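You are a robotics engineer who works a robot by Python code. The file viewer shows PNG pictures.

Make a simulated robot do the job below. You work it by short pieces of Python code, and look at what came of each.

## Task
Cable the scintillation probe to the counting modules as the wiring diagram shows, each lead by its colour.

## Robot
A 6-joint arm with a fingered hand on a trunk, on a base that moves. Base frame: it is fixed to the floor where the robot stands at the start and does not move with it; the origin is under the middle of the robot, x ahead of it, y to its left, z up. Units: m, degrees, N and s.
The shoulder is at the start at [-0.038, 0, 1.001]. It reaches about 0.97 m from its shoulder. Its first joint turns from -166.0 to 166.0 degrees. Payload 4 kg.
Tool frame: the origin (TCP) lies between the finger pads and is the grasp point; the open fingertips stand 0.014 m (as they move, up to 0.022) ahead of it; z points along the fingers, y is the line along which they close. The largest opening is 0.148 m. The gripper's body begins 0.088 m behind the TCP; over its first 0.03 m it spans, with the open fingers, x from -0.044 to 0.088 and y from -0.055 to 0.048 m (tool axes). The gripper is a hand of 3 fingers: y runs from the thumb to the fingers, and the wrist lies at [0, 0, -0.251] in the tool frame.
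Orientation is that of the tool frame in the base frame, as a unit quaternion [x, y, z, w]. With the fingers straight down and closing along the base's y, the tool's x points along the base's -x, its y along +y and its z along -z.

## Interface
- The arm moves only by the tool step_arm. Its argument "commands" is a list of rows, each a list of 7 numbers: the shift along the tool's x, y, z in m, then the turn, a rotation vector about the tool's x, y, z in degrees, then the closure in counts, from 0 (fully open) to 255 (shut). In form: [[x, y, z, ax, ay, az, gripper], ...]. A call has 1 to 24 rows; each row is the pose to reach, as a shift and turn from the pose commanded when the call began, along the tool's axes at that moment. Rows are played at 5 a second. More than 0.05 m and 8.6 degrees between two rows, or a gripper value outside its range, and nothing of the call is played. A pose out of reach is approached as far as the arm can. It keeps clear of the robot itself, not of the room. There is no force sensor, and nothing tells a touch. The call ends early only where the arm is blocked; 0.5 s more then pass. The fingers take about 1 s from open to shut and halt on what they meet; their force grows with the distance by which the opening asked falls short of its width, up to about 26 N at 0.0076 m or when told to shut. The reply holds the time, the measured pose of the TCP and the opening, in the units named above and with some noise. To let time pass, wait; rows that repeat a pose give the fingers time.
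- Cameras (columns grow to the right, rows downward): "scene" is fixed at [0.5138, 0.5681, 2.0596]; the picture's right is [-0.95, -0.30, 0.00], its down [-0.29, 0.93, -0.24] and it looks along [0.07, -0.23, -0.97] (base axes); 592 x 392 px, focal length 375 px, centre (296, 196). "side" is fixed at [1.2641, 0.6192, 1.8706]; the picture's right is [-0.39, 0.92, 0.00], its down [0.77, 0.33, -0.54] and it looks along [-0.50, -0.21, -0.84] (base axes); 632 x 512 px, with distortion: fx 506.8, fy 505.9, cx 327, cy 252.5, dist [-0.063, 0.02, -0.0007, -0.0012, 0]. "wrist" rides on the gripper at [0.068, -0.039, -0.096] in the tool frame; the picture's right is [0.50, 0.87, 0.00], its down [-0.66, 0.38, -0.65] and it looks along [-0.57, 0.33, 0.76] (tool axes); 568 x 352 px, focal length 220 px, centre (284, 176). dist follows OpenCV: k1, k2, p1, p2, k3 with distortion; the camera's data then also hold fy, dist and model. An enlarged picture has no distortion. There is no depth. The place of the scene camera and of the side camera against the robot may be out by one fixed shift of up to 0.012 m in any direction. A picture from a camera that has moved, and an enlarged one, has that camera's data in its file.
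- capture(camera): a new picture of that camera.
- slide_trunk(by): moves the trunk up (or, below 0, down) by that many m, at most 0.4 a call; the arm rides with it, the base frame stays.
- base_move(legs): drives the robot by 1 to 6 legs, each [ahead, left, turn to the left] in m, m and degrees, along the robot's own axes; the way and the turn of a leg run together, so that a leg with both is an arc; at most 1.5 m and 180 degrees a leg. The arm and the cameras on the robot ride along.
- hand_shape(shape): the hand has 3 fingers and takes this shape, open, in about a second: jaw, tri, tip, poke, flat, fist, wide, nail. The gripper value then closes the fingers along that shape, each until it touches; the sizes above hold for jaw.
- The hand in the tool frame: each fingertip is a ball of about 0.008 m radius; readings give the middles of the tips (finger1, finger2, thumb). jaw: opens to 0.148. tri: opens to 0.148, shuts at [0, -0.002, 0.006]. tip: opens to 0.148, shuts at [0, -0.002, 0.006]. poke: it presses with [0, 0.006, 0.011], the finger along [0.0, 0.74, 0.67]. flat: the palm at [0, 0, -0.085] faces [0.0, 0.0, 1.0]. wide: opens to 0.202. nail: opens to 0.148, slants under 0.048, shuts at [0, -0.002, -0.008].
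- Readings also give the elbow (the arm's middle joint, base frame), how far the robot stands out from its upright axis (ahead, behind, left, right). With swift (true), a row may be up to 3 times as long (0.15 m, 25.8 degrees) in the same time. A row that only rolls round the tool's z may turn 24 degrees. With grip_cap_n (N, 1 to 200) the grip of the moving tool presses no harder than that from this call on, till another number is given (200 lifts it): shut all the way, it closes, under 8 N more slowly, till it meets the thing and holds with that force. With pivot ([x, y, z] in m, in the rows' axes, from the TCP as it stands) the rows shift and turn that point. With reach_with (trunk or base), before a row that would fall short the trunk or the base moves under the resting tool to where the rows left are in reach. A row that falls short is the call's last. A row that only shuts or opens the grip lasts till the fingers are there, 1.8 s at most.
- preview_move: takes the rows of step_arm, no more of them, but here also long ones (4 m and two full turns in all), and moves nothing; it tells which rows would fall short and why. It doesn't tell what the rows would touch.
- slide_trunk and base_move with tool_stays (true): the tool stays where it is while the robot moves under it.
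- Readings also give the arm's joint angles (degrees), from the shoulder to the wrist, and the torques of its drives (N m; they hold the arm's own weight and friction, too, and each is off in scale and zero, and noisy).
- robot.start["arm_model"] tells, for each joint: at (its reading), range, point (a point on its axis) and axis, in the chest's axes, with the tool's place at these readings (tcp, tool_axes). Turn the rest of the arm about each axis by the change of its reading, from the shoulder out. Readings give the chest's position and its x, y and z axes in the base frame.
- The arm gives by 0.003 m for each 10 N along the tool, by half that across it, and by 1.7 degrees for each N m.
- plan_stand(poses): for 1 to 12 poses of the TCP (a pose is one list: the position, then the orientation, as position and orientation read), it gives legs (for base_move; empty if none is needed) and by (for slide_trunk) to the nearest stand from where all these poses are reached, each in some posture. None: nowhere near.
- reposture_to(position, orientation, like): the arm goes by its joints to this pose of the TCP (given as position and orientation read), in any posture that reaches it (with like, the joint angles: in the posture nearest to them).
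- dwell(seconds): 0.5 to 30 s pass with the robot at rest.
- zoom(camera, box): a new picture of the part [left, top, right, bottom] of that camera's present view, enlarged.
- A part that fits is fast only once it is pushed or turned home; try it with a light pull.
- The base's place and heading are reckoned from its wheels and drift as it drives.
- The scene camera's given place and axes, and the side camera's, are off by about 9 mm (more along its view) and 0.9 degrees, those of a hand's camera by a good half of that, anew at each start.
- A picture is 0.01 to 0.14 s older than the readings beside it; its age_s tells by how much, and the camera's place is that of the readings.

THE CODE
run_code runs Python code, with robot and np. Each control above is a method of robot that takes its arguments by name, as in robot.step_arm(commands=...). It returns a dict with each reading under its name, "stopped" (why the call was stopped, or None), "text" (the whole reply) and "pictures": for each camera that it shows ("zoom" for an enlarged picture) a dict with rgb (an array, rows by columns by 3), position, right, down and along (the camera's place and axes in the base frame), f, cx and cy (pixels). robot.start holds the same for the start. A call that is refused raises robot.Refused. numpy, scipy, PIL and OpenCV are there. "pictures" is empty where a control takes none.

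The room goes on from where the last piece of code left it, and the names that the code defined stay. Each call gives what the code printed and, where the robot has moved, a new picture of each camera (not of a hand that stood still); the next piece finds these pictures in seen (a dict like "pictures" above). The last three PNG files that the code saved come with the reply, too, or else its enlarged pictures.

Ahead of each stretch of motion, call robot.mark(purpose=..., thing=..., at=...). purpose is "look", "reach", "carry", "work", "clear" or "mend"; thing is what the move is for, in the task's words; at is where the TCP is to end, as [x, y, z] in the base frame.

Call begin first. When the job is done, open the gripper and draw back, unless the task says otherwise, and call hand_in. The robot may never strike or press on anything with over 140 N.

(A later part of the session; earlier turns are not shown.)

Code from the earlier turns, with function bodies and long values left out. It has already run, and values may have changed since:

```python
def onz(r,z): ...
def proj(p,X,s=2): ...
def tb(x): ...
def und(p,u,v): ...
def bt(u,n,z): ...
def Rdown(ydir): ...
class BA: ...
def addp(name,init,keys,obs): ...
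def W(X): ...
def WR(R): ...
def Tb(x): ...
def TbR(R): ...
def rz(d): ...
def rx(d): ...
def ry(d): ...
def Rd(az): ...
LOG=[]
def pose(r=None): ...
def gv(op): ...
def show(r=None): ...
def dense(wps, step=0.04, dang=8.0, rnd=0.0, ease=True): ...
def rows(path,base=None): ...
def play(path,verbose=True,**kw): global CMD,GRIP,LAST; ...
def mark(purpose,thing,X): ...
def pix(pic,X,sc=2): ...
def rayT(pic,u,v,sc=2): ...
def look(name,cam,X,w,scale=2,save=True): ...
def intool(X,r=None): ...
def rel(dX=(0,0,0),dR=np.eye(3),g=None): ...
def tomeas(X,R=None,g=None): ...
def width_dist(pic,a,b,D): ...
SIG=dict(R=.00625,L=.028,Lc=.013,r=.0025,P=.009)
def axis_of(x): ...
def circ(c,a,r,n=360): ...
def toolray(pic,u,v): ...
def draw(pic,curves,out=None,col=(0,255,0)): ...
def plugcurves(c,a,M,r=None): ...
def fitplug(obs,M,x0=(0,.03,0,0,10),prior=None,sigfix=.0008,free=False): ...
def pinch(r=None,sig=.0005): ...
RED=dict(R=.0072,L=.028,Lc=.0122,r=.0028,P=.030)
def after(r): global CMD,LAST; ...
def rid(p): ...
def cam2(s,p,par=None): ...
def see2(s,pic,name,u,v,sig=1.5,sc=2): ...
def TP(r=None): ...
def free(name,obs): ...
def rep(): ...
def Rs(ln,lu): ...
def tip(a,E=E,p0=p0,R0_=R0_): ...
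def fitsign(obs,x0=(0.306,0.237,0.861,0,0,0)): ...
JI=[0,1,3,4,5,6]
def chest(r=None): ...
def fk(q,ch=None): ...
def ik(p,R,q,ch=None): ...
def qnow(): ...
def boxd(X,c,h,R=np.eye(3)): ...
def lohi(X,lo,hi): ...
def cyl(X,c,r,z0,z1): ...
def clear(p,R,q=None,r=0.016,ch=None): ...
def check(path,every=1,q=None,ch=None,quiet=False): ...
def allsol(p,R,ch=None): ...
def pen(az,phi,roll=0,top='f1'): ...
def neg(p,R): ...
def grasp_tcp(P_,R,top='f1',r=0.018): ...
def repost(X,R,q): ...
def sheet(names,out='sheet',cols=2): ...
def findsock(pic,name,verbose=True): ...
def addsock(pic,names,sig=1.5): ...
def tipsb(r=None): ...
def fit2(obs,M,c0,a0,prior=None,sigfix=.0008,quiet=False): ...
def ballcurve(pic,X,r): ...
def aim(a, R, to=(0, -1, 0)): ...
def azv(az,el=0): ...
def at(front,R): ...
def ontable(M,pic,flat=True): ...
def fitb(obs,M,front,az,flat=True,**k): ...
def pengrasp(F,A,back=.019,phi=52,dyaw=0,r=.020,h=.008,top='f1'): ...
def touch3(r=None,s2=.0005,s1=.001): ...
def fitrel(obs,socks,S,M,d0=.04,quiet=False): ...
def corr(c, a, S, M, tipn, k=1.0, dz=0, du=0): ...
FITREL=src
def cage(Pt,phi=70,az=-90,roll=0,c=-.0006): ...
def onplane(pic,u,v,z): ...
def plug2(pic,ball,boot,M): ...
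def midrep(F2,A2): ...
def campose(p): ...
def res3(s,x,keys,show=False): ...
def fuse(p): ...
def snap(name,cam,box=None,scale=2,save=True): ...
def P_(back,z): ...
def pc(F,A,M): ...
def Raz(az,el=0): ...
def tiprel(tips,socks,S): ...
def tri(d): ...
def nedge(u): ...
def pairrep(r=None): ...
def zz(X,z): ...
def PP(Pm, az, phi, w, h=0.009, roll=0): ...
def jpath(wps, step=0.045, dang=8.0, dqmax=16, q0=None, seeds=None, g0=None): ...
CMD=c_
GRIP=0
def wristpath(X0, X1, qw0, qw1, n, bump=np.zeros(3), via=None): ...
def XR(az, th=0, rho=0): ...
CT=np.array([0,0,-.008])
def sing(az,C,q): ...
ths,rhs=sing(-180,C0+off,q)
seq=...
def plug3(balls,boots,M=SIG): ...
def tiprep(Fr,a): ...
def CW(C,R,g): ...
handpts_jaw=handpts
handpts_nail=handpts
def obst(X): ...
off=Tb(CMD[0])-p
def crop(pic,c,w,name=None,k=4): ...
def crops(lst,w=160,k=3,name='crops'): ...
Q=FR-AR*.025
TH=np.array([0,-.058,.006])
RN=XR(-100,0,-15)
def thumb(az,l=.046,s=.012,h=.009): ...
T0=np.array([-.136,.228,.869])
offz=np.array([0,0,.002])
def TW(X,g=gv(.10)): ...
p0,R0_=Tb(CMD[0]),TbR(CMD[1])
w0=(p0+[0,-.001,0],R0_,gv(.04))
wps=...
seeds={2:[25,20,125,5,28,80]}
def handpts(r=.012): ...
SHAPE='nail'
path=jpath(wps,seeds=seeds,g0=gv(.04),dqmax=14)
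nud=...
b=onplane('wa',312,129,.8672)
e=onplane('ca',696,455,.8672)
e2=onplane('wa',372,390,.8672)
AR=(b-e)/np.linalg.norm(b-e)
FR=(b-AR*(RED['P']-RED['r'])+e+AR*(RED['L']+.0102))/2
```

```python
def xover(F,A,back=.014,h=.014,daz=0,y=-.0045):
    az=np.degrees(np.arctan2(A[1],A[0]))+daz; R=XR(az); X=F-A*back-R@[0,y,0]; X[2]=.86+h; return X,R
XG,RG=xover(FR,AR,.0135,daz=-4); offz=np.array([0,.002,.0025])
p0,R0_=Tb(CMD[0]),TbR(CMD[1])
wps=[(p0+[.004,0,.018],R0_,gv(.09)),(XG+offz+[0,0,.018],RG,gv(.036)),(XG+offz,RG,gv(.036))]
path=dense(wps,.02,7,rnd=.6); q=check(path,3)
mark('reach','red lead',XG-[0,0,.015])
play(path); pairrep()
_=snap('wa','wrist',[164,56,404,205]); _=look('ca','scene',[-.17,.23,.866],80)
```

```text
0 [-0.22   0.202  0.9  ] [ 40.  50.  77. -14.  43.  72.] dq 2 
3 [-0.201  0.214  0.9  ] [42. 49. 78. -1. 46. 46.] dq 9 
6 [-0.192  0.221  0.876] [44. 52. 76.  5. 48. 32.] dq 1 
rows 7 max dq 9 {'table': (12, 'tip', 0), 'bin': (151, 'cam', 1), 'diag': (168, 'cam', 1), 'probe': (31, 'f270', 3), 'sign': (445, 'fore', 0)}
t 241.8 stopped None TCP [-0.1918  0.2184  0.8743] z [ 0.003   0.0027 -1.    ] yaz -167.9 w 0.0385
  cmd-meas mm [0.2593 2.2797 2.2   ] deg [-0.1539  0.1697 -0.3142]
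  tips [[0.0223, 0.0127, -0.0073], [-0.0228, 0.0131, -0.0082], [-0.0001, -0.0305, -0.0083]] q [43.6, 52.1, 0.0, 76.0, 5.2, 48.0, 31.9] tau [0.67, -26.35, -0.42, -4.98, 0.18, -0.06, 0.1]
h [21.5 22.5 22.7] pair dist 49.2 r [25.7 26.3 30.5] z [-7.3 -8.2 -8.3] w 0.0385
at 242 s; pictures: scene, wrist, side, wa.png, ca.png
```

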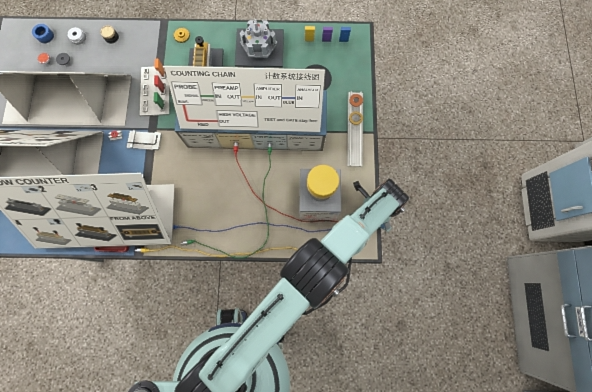

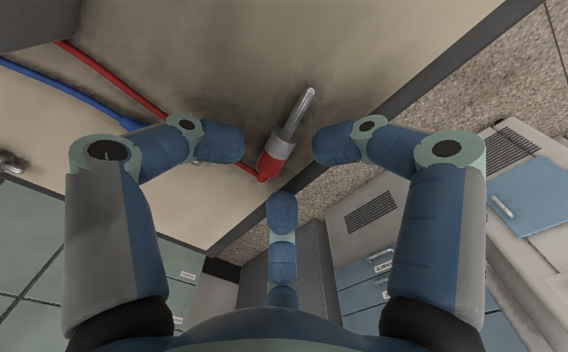

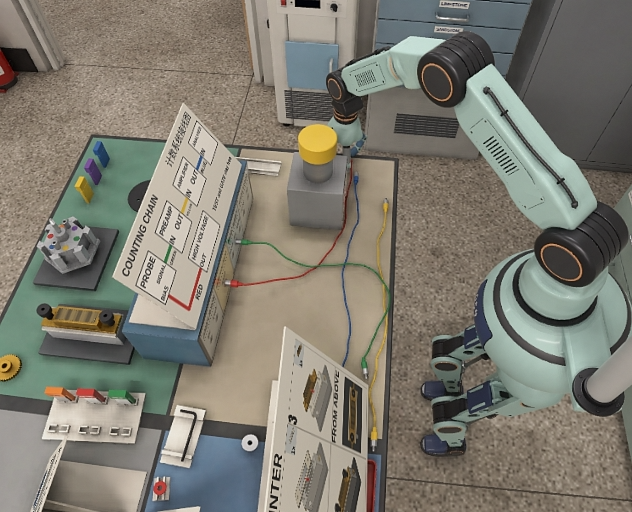

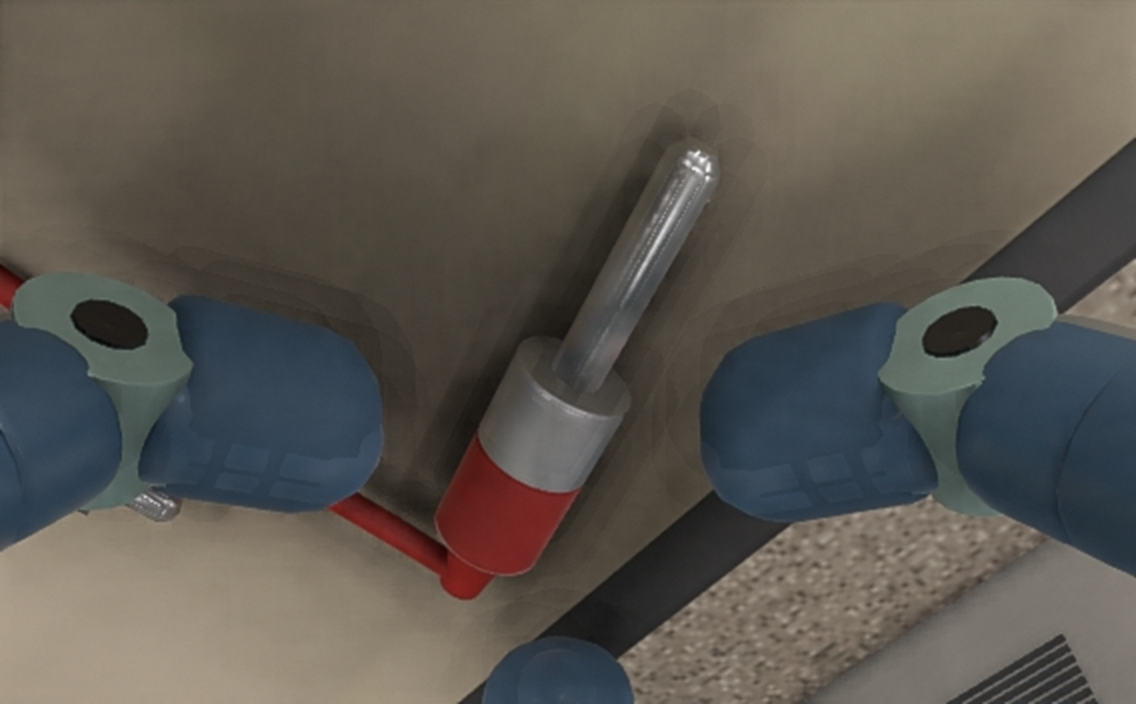

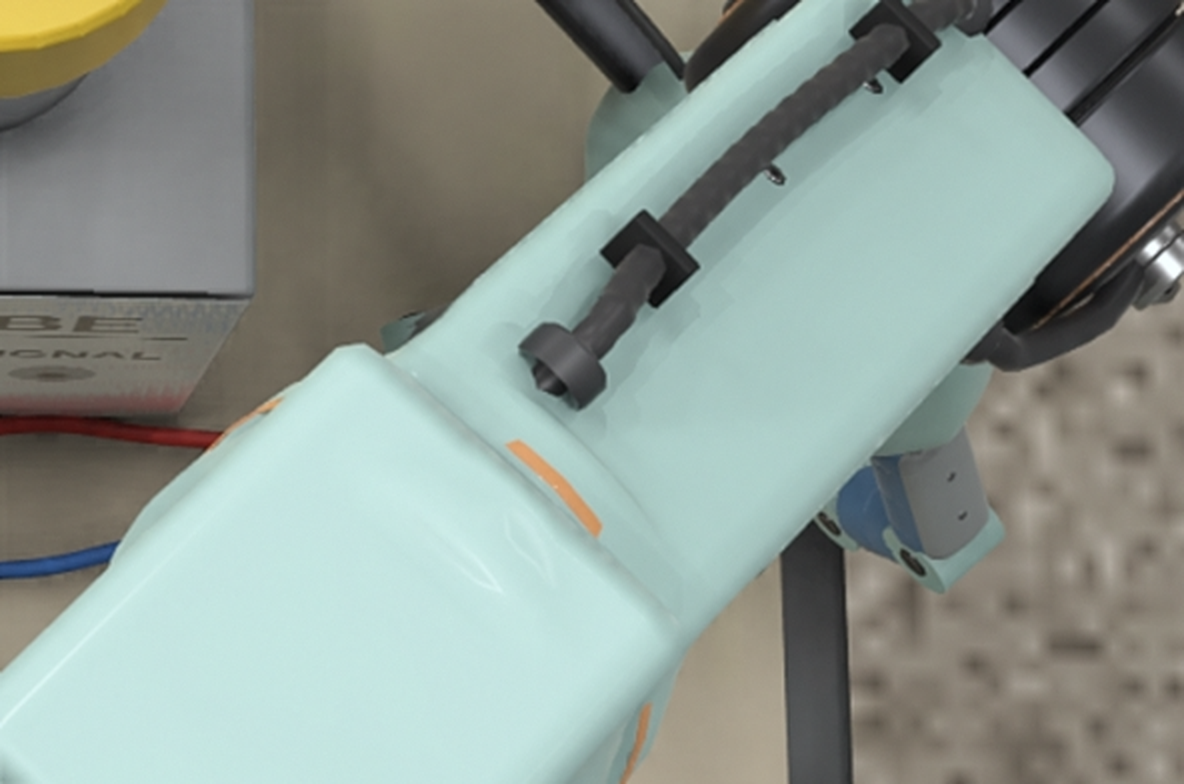

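```python
def nailgrasp(F,A,thing,back=.014,y=-.0045,dR=np.eye(3),lift=True,hh=-.0005):
    p,Rm=TP(); R=dR@Rm; X=F-A*back-R@[0,y,0]; X[2]=.86+hh; d=X-p; print('move',(d*1e3).round(1))
    mark('reach',thing,X)
    rows_=[rel(d*[1,1,.45],dR),rel(d*[1,1,.85],dR),rel(d,dR),rel(d,dR,255),rel(d,dR,255),rel(d,dR,255)]
    play(rows_,grip_cap_n=5,verbose=False); pairrep(); tiprep(F,A)
FR,AR=plug2('wa',(689,172),(463,580),RED)
nailgrasp(FR,AR,'red lead',.0135)
mark('carry','red lead',[-.135,.3714,.8625])
play([rel([0,0,.005]),rel([0,0,.013]),rel([0,0,.021])]); pairrep()
_=snap('wa','wrist',[164,56,404,205]); _=look('sa','side',[-.19,.22,.88],100)
```

```text
front [-0.1835  0.2056  0.8672] az -74.3 len 62.2
move [ -0.3  -1.  -14.4]
h [6.8 5.8 6.9] pair dist 31.7 r [17.  17.8 19. ] z [-8.8 -7.7 -8.7] w 0.0207
   f1 along 0.2 dist 15.2 angle -179
   f2 along -29.9 dist 12.7 angle -174
   th along -12.1 dist 13.6 angle -1
t 244.8 stopped None TCP [-0.1901  0.2164  0.8806] z [ 0.0001  0.0028 -1.    ] yaz -168.1 w 0.0192
  cmd-meas mm [-1.7873  3.2627  2.5417] deg [-0.1619  0.0079 -0.1575]
  tips [[0.0129, 0.0077, -0.009], [-0.0143, 0.0081, -0.0086], [-0.0003, -0.0188, -0.0082]] q [43.5, 51.7, 0.0, 75.5, 5.1, 48.9, 32.2] tau [1.2, -26.47, -0.38, -5.18, 0.12, 0.06, 0.09]
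h [29.6 29.2 28.8] pair dist 30.3 r [15.  16.4 18.8] z [-9.  -8.6 -8.2] w 0.0192
at 245 s; pictures: scene, wrist, side, wa.png, sa.png
```

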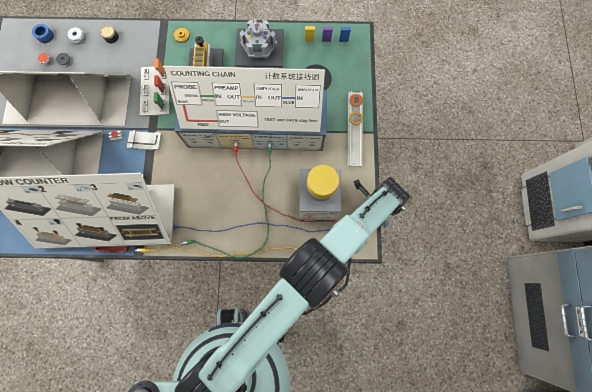

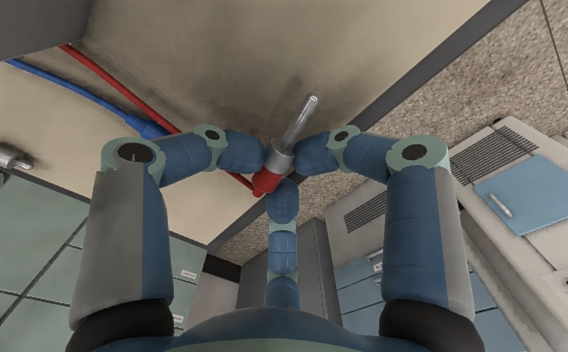

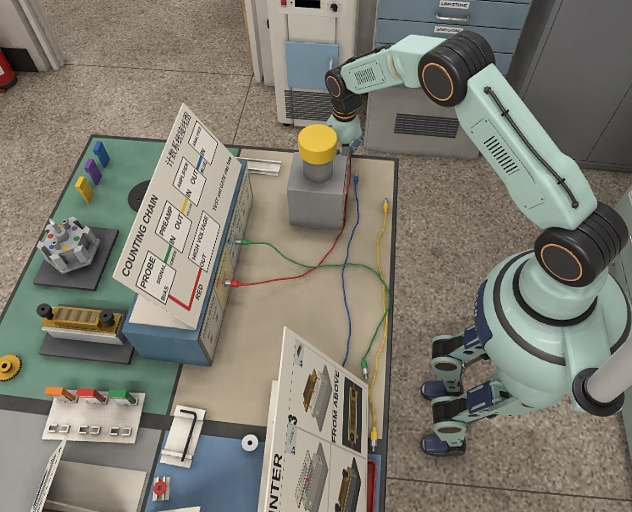

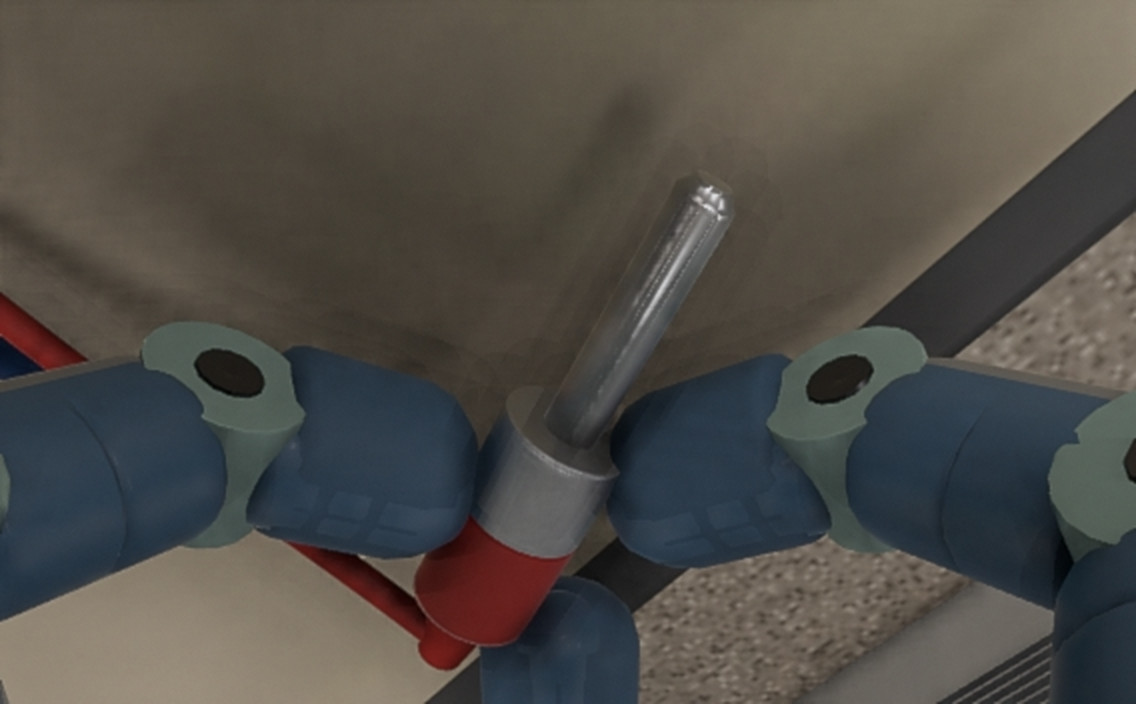

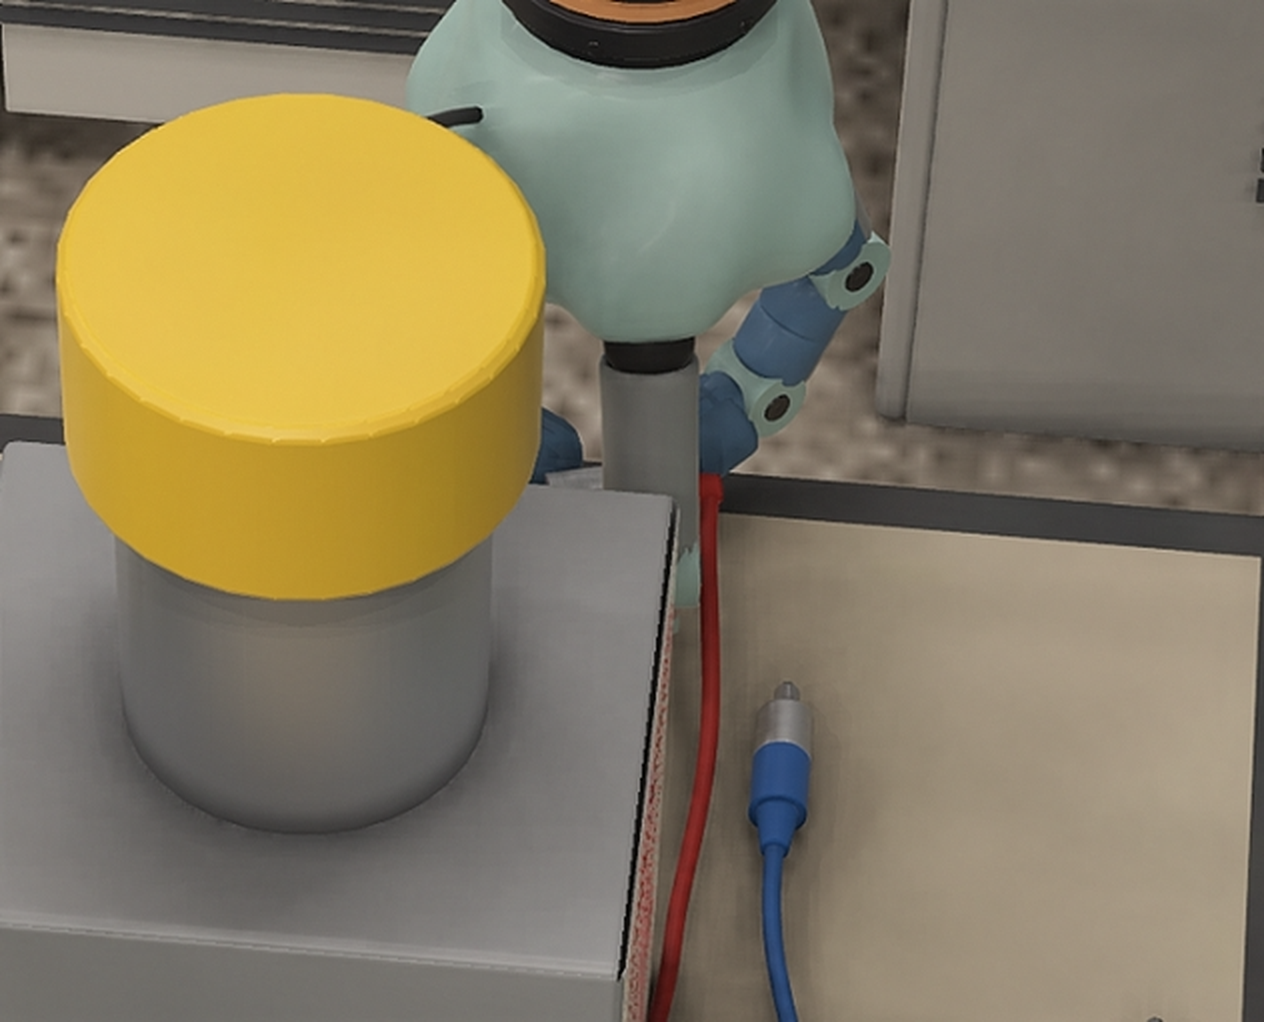

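```python
import inspect
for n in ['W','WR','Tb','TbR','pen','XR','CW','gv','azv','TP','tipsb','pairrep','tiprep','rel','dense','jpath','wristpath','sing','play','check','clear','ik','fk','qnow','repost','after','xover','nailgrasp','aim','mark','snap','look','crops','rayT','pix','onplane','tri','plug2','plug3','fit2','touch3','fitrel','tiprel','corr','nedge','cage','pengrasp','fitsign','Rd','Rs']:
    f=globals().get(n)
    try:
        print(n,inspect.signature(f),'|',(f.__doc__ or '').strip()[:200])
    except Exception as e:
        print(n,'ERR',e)
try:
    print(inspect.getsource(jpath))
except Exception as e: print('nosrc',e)
print(CMD,GRIP,off,CT,RED,SIG)
print(TP(),qnow())
a=snap('s0','scene',None) if False else None
```

```text
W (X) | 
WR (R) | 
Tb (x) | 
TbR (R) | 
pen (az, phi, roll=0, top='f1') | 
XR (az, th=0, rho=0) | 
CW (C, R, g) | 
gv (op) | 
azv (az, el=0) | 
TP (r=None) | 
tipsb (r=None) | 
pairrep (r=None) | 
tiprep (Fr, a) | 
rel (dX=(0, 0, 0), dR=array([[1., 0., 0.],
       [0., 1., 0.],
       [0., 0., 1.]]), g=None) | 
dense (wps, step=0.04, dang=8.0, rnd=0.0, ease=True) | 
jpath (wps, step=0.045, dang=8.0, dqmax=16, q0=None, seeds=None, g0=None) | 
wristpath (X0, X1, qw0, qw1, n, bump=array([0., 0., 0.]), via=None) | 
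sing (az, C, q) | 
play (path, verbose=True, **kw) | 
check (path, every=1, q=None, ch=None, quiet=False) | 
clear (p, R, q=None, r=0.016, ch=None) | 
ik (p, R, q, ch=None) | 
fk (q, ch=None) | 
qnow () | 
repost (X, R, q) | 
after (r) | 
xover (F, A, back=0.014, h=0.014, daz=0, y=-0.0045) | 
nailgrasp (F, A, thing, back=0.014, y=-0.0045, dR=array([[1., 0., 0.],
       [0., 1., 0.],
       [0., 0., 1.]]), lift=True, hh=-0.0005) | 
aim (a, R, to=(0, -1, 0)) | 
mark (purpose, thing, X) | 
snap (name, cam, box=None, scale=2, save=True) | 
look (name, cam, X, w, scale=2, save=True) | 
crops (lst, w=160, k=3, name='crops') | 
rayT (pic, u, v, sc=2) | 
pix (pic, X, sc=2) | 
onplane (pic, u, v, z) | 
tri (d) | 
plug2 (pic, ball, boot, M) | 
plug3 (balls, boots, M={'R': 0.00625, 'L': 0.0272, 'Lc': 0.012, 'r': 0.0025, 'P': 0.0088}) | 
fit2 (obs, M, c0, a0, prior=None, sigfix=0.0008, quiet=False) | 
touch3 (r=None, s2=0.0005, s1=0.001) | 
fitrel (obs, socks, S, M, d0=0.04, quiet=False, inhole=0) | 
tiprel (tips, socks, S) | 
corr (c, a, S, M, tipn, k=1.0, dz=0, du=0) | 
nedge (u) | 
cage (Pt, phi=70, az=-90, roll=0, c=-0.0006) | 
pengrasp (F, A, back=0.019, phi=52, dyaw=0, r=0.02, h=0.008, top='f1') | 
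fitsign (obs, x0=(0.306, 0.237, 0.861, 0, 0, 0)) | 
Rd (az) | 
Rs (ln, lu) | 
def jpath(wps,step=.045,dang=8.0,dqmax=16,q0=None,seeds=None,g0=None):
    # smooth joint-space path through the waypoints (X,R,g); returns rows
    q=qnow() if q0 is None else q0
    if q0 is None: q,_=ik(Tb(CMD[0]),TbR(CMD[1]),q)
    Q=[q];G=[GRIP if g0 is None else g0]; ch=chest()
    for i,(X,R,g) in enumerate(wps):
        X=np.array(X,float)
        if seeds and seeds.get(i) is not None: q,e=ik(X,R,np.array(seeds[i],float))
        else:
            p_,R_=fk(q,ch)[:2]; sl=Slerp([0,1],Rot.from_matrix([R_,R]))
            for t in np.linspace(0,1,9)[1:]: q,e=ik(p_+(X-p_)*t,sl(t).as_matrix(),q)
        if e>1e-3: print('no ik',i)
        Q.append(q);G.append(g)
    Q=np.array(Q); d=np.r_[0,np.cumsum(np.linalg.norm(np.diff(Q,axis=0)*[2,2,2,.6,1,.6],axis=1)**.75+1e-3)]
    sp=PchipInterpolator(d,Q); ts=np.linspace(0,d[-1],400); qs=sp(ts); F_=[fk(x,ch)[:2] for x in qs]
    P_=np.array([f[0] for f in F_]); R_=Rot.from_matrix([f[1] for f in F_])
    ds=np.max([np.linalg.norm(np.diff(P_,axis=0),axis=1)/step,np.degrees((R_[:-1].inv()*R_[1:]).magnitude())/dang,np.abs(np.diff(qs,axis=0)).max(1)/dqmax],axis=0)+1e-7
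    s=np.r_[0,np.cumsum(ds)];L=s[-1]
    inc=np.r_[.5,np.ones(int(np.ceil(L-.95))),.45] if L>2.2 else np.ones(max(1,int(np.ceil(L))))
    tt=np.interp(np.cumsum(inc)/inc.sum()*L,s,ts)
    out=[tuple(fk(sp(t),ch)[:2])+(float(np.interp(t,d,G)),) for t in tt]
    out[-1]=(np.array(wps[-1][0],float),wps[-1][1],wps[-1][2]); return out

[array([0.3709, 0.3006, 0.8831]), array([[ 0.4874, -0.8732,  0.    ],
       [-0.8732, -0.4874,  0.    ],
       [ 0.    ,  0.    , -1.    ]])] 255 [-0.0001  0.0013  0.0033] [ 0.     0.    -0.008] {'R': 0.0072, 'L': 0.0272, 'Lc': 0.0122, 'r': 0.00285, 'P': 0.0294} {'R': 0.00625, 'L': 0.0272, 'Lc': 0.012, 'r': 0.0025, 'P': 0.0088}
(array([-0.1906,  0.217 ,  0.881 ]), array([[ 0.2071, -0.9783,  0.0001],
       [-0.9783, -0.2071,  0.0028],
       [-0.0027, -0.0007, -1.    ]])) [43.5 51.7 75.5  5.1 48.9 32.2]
at 245 s; pictures: none, as the robot has not moved
```

```python
print(FITREL if isinstance(FITREL,str) else type(FITREL))
snap('k_sc','scene',[150,60,500,292]); snap('k_si','side',[100,60,500,384]); snap('k_wr','wrist',[0,0,568,352])
```

```text
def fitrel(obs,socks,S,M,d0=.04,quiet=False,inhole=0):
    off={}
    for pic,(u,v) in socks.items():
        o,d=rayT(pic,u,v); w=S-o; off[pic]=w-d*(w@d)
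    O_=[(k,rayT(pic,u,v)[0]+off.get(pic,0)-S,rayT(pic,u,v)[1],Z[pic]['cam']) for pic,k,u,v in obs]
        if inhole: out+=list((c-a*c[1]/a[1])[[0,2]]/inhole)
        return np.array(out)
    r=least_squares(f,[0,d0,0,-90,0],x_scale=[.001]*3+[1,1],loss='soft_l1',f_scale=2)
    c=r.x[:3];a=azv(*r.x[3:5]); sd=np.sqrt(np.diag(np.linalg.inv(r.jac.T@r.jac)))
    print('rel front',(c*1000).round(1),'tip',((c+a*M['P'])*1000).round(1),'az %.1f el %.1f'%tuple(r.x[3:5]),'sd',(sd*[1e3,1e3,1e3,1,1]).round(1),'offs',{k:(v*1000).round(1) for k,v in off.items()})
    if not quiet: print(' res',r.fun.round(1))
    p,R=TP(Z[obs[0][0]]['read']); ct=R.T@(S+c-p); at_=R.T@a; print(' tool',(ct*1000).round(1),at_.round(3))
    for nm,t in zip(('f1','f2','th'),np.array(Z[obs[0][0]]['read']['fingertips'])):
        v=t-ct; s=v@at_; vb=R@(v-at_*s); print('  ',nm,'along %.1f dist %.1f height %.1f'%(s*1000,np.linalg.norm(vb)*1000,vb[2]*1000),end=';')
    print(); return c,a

at 245 s; pictures: k_sc.png, k_si.png, k_wr.png
```

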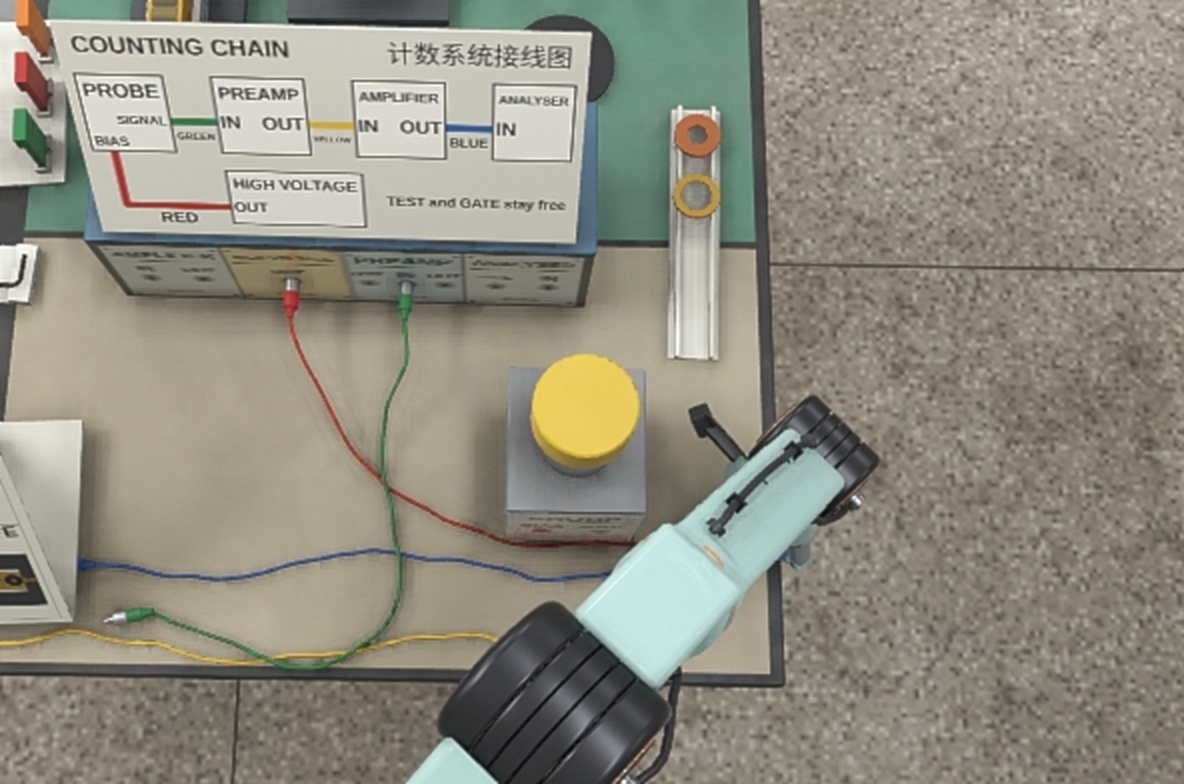

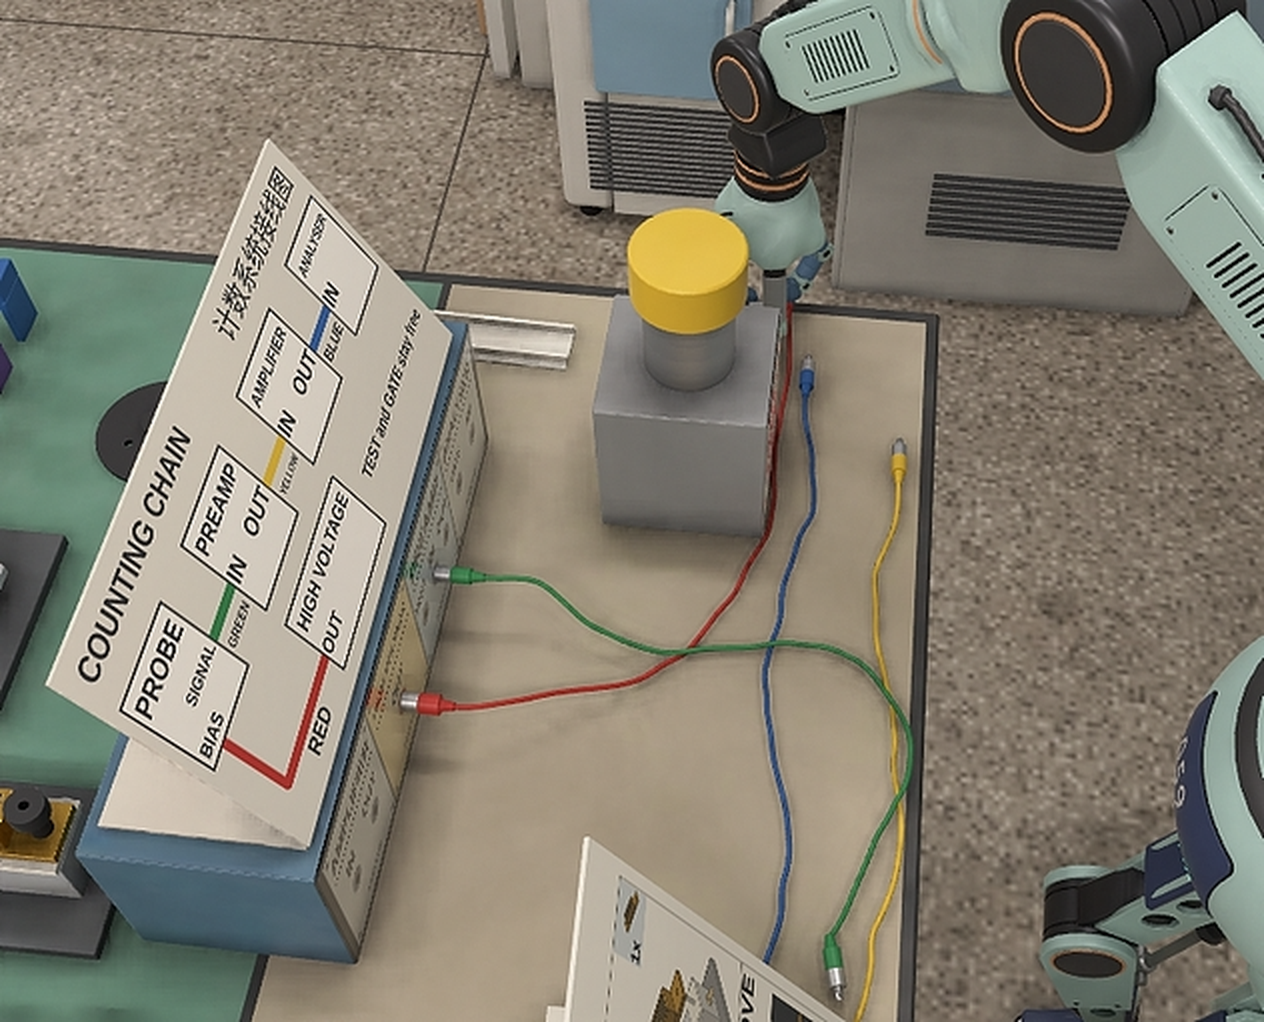

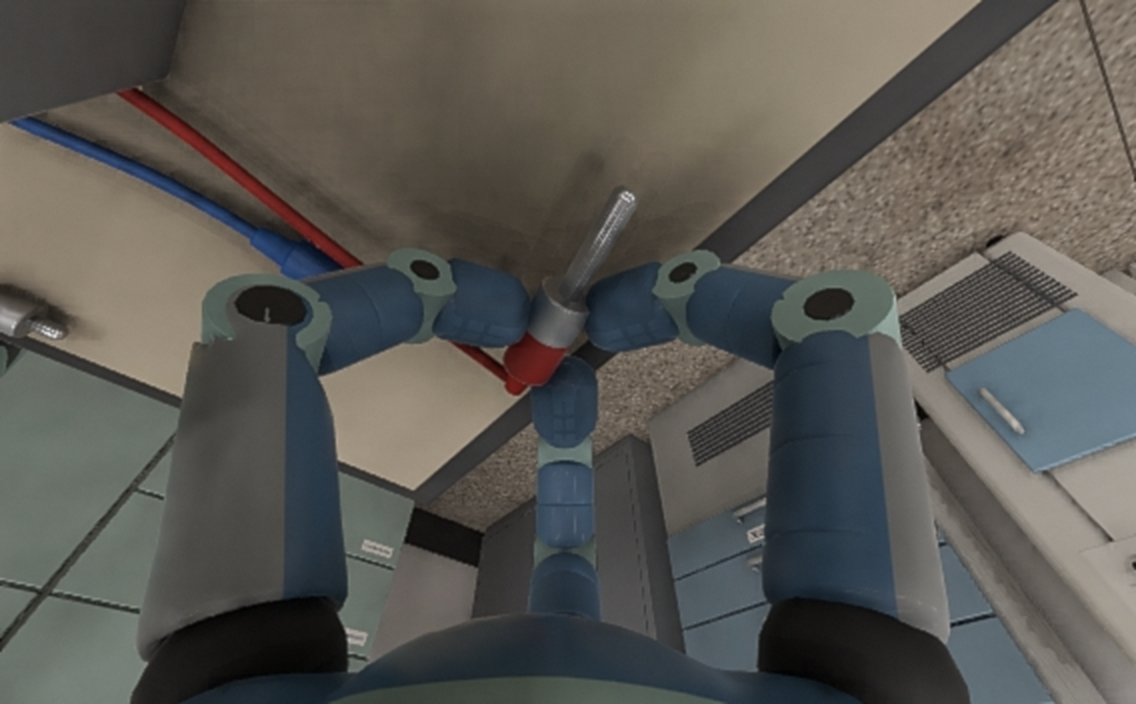

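```python
np.set_printoptions(suppress=True,linewidth=200)
for i,r in enumerate(LOG[-24:]):
    p,R=TP(r); T=np.array(r['fingertips']); 
    ax=R[:,0]; C=p+R@CT
    print(len(LOG)-24+i,round(r['clock'],1),'C',C.round(4),'z',R[:,2].round(2),'x',R[:,0].round(2),'w',r['grip_width'],'q',np.array(r['joint angles'])[JI].round(0))
print(ths,rhs)
print(seq if len(str(seq))<1500 else len(seq))
```

```text
72 193.3 C [0.1496 0.094  0.9003] z [ 0.28 -0.32 -0.91] x [ 0.89 -0.28  0.37] w 0.0804 q [  17.   40.  100. -129.  -29.  140.]
73 197.0 C [0.1484 0.0924 0.884 ] z [ 0.  0. -1.] x [ 0.65 -0.76 -0.  ] w 0.0226 q [ 9. 46. 84.  1. 44. 41.]
74 198.1 C [0.1468 0.0892 0.8744] z [ 0.01  0.   -1.  ] x [ 0.65 -0.76  0.  ] w 0.0236 q [ 9. 48. 84.  2. 43. 41.]
75 199.6 C [0.1465 0.0888 0.8749] z [ 0. -0. -1.] x [ 0.65 -0.76  0.  ] w 0.0 q [ 9. 48. 83.  2. 43. 41.]
76 200.5 C [0.1463 0.0904 0.8818] z [ 0.  0. -1.] x [ 0.65 -0.76 -0.  ] w 0.0265 q [ 9. 47. 84.  1. 43. 41.]
77 202.6 C [0.1606 0.0932 0.8687] z [ 0.  0. -1.] x [ 0.74 -0.67  0.  ] w 0.0348 q [ 7. 48. 85.  1. 41. 35.]
78 204.0 C [0.1571 0.0923 0.8672] z [ 0.  0. -1.] x [ 0.74 -0.67  0.  ] w 0.0233 q [ 8. 48. 85.  1. 42. 34.]
79 205.4 C [0.1563 0.0913 0.8951] z [ 0.  0. -1.] x [ 0.74 -0.67  0.  ] w 0.0138 q [ 8. 45. 85.  1. 44. 34.]
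80 210.9 C [-0.1676  0.3686  0.8759] z [ 0. -0. -1.] x [-1.   -0.01 -0.  ] w 0.0136 q [ 53.  40. 106.   9.  31. 120.]
81 215.4 C [-0.1622  0.3712  0.868 ] z [-0.86 -0.03 -0.5 ] x [-0.5   0.04  0.86] w 0.0182 q [ 31.  50. 129.  55. -59.  99.]
82 217.9 C [-0.1644  0.3735  0.8888] z [-0.9  -0.24 -0.36] x [-0.37 -0.01  0.93] w 0.0103 q [ 35.  53. 136.  38. -77. 106.]
83 220.3 C [-0.1686  0.3638  0.8823] z [-0.87  0.01 -0.49] x [-0.48  0.08  0.87] w 0.01 q [ 30.  48. 127.  60. -58.  96.]
84 222.5 C [-0.1559  0.3711  0.8688] z [-0.87  0.01 -0.48] x [-0.48  0.08  0.87] w 0.0202 q [ 29.  50. 128.  60. -60. 100.]
85 224.2 C [-0.1512  0.3723  0.8877] z [-0.9   0.01 -0.45] x [-0.44  0.08  0.89] w 0.0086 q [ 28.  49. 130.  62. -63.  99.]
86 228.6 C [0.1365 0.0365 0.9145] z [-0.08 -0.98 -0.17] x [ 0.48 -0.19  0.86] w 0.0082 q [ 10.  56. 116.  -5. -78.  62.]
87 229.6 C [0.1358 0.0335 0.9188] z [-0.06 -0.99 -0.1 ] x [ 0.49 -0.12  0.87] w 0.0083 q [ 11.  58. 114.  -7. -82.  62.]
88 231.3 C [0.1366 0.0225 0.9179] z [-0.06 -0.99 -0.1 ] x [ 0.49 -0.12  0.87] w 0.0105 q [ 11.  58. 112.  -7. -80.  62.]
89 232.1 C [0.1371 0.0184 0.9176] z [-0.06 -0.99 -0.1 ] x [ 0.48 -0.12  0.87] w 0.0102 q [ 11.  58. 112.  -6. -80.  62.]
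90 233.0 C [0.1374 0.0193 0.9187] z [-0.06 -0.99 -0.1 ] x [ 0.48 -0.12  0.87] w 0.0087 q [ 11.  58. 112.  -6. -80.  62.]
91 234.6 C [0.1413 0.1154 1.0029] z [-0.05 -0.85 -0.52] x [ 0.45 -0.49  0.75] w 0.0384 q [ 12.  25. 134. -11. -43.  66.]
92 239.9 C [-0.2193  0.2     0.8972] z [-0.25  0.05 -0.97] x [-0.17 -0.98 -0.  ] w 0.0974 q [ 40.  52.  75. -14.  43.  72.]
93 241.8 C [-0.1913  0.2187  0.8819] z [ 0.  0. -1.] x [ 0.21 -0.98 -0.  ] w 0.0385 q [44. 52. 76.  5. 48. 32.]
94 243.8 C [-0.1923  0.2173  0.8661] z [ 0.  0. -1.] x [ 0.21 -0.98 -0.  ] w 0.0207 q [44. 54. 75.  5. 47. 32.]
95 244.8 C [-0.1906  0.2169  0.889 ] z [ 0.  0. -1.] x [ 0.21 -0.98 -0.  ] w 0.0192 q [44. 52. 76.  5. 49. 32.]
17.118113740949838 8.954376070098334
[(np.float64(5.991339809332443), np.float64(3.402662906637367)), (np.float64(13.352128717940873), np.float64(7.3425883774806335)), (np.float64(21.397642176187297), np.float64(10.566163762716034)), (np.float64(28.897642176187297), np.float64(11.640688891127835)), (np.float64(36.3976421761873), np.float64(11.192970087622918)), (39, 12), (46, 9), (53, 6), (58, 4), (60, 3)]
at 245 s; pictures: none, as the robot has not moved
```

```python
AZ=-175; uS=-.135
Cst=np.array([uS,nedge(uS)+.002,.86+.0155])
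wps=[(np.array([-.186,.245,.905]),XR(-100),255),(np.array([-.162,.325,.908]),XR(-152),255),(np.array([-.138,.368,.89]),XR(AZ+2),255),CW(Cst,XR(AZ),255)]
path=dense(wps,step=.033,dang=8,rnd=1.0)
qe=check(path,2)
print(sing(AZ,Cst-[0,0,.006],qe))
```

```text
0 [-0.191  0.224  0.887] [44. 50. 78.  5. 48. 35.] dq 3 
2 [-0.187  0.242  0.901] [45. 47. 82.  5. 47. 50.] dq 7 
4 [-0.18   0.264  0.906] [46. 44. 88.  6. 45. 63.] dq 7 
6 [-0.173  0.287  0.907] [47. 41. 93.  6. 42. 77.] dq 7 
8 [-0.166  0.311  0.907] [49. 39. 98.  7. 39. 90.] dq 7 
10 [-0.155  0.337  0.903] [ 50.  37. 104.   7.  36. 103.] dq 6 
12 [-0.138  0.369  0.884] [ 51.  36. 111.   9.  30. 115.] dq 6 
13 [-0.135  0.373  0.871] [ 51.  37. 112.  10.  28. 116.] dq 2 
rows 14 max dq 7 {'table': (10, 'f270', 13), 'bin': (165, 'cam', 0), 'diag': (180, 'cam', 0), 'probe': (34, 'f270', 3), 'sign': (468, 'fore', 0)}
[15.6377  6.808 ]
at 245 s; pictures: none, as the robot has not moved
```

```python
mark('carry','red lead',Cst-[0,0,.008])
play(path,grip_cap_n=5); pairrep()
snap('wa','wrist',[184,60,404,196]); look('sa','side',Cst,110); look('ca','scene',Cst,90)
```

```text
t 248.2 stopped None TCP [-0.1358  0.3721  0.8684] z [ 0.0026  0.0058 -1.    ] yaz 95.2 w 0.0192
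  cmd-meas mm [0.6188 1.0123 2.385 ] deg [-0.3293  0.1509 -0.217 ]
  tips [[0.0129, 0.0077, -0.009], [-0.0143, 0.0081, -0.0086], [-0.0003, -0.0188, -0.0082]] q [51.2, 37.8, 0.0, 111.2, 9.0, 28.1, 116.7] tau [0.17, -21.81, -0.39, -3.45, 0.04, -0.06, 0.05]
h [17.4 17.1 16.5] pair dist 30.3 r [15.  16.4 18.8] z [-9.  -8.6 -8.2] w 0.0192
at 248 s; pictures: scene, wrist, side, wa.png, sa.png, ca.png
```

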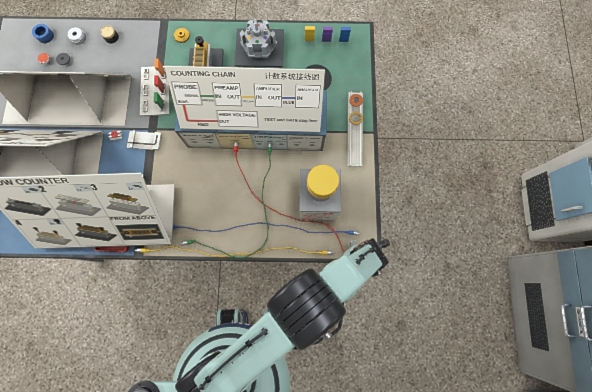

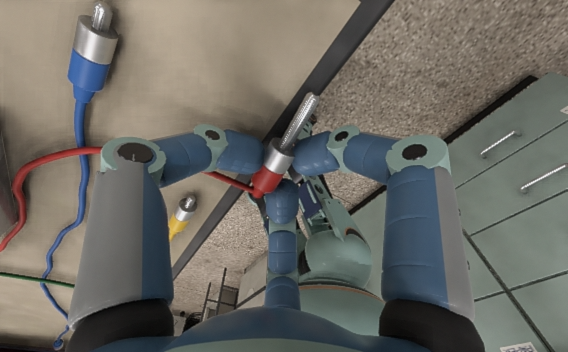

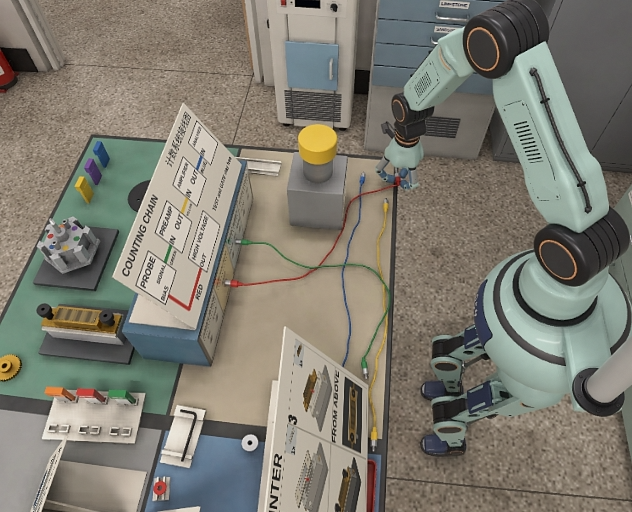

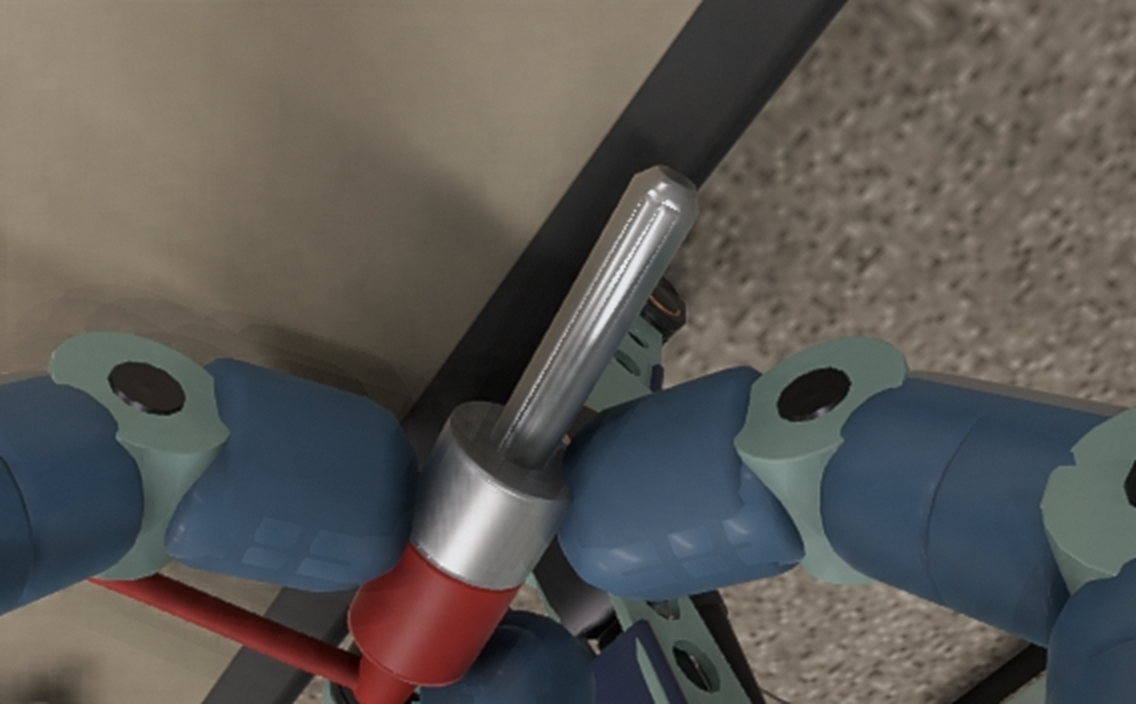

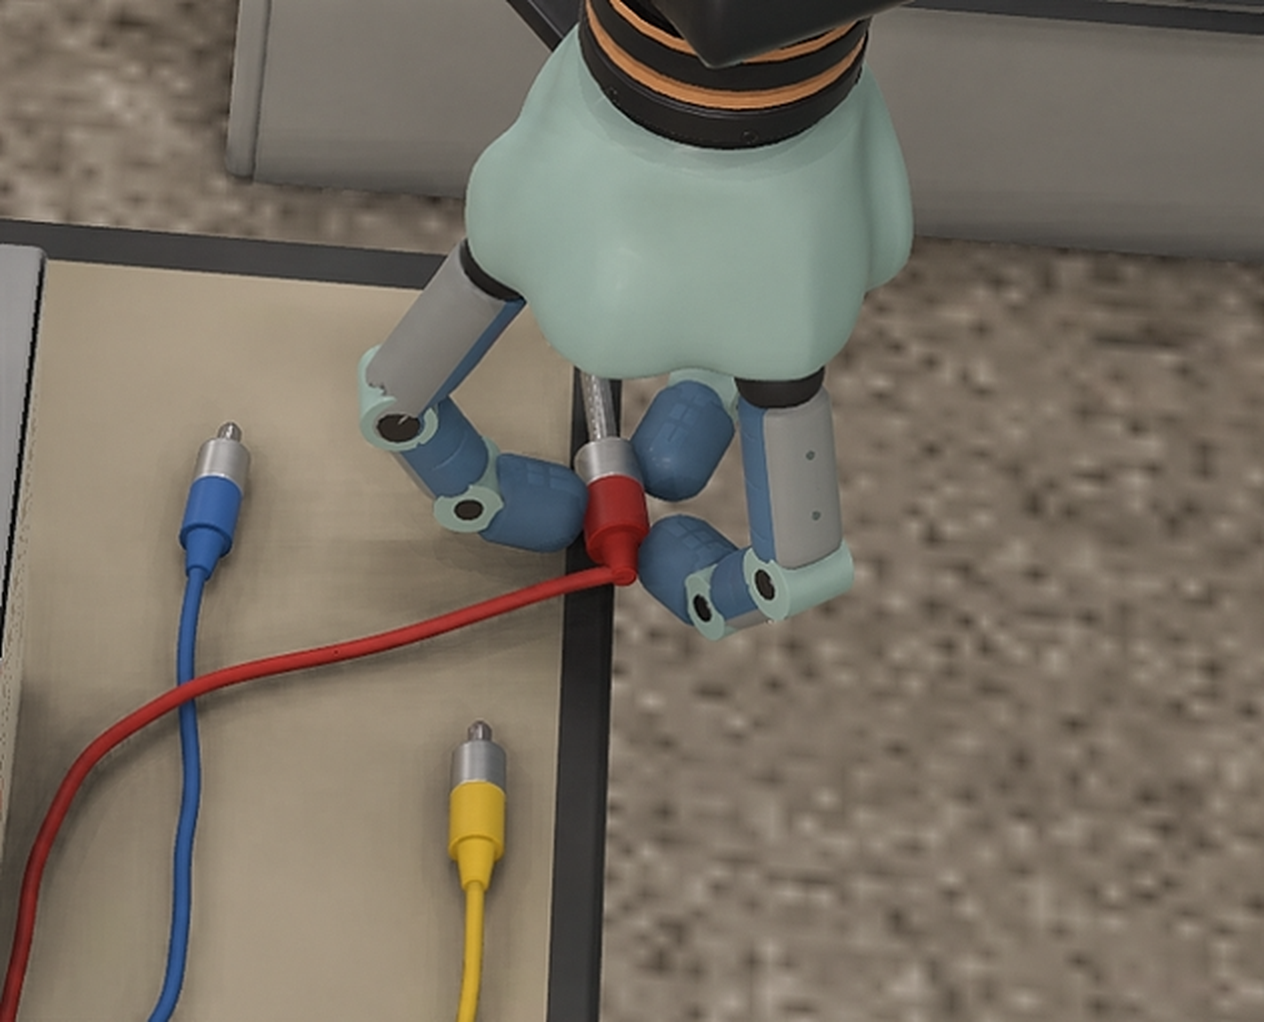

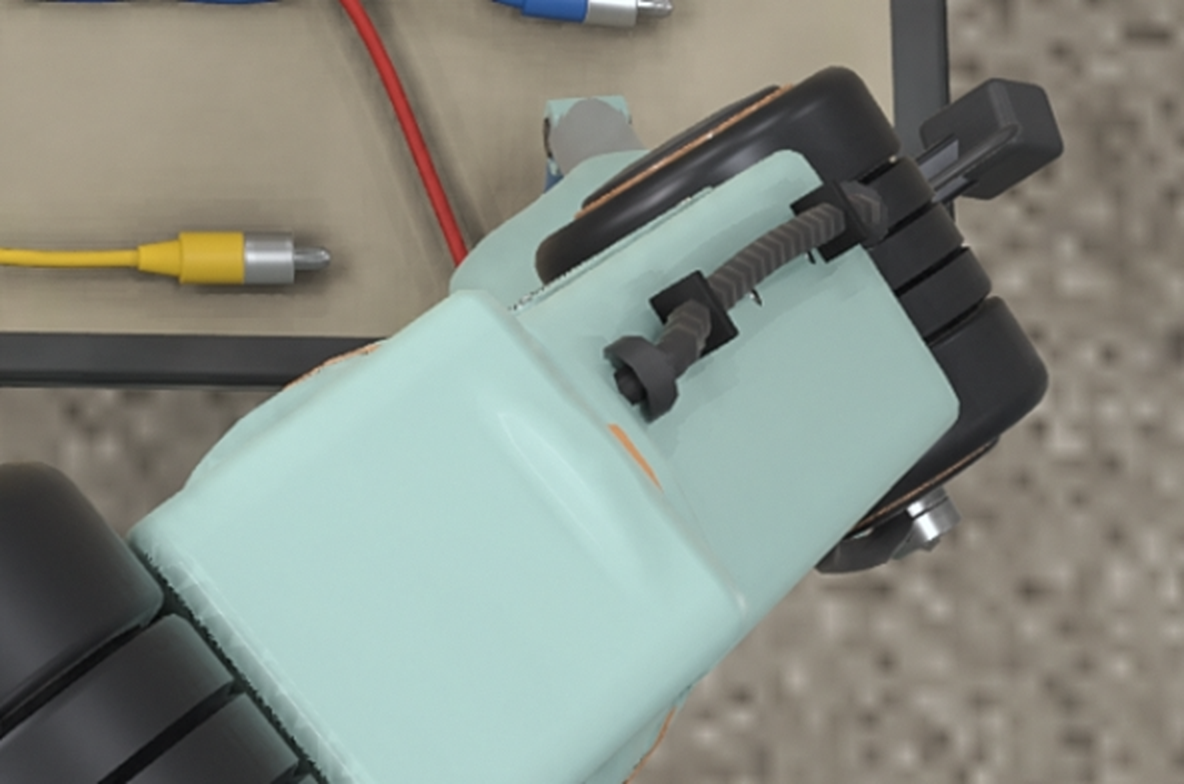

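```python
obs=[('wa','ball',661,201),('wa','front',520,497),('wa','front',470,462),('wa','col',440,571),('wa','col',490,589),('wa','rear',375,660),('wa','rear',430,685),('wa','body',425,505),('wa','body',545,548),('wa','body',380,575),('wa','body',495,630),
 ('sa','body',577,465),('sa','body',587,530),('sa','body',648,520),('sa','col',612,475),('sa','front',605,437),('sa','pin',585,400),('sa','pin',612,400)]
c,a=fit2(obs,RED,[.013,-.004,-.008],[1,0,0])
p,R=TP(); F=p+R@c; A=R@a
for pic,uv in (('wa',(790,75)),('wa',(700,190)),('wa',(305,695)),('sa',(612,700)),('sa',(604,980)),('sa',(621,385))):
    e=onplane(pic,*uv,.86); print(pic,e.round(4),'vs model',round((e[1]-nedge(e[0]))*1e3,1))
for s in (.0294,0,-.0136,-.0272): x=F+A*s; print(s,x.round(4),'outboard %.1f'%((x[1]-nedge(x[0]))*1e3),'h %.1f'%((x[2]-.86)*1e3))
```

```text
tool: front [15.2 -6.2 -8.2] axis [ 0.997 -0.073 -0.012] | bench front [-0.15    0.365   0.8771] tip [-0.179   0.3602  0.8774] az -170.6 el 0.5
 res [-2.5  0.6 -0.9  1.5  0.8  0.4 -0.6  0.4 -0.3 -6.5 -1.6 -2.3 -1.1 -0.3  0.3 -1.6  0.6 -0.9 -0.1  1.5  0.4 -0.2 -0.3]
   f1 along -3.3 dist 13.7 height 0.9
   f2 along -30.5 dist 12.1 height 0.8
   th along -14.6 dist 13.7 height 0.1
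wa [-0.188   0.3685  0.86  ] vs model -1.0
wa [-0.1753  0.3687  0.86  ] vs model -0.9
wa [-0.0909  0.3697  0.86  ] vs model -0.5
sa [-0.0909  0.3704  0.86  ] vs model 0.3
sa [-0.0105  0.3714  0.86  ] vs model 0.8
sa [-0.1882  0.3693  0.86  ] vs model -0.2
0.0294 [-0.179   0.3602  0.8774] outboard -9.4 h 17.4
0 [-0.15    0.365   0.8771] outboard -4.8 h 17.1
-0.0136 [-0.1365  0.3672  0.877 ] outboard -2.6 h 17.0
-0.0272 [-0.1231  0.3694  0.8769] outboard -0.5 h 16.9
at 248 s; pictures: none, as the robot has not moved
```

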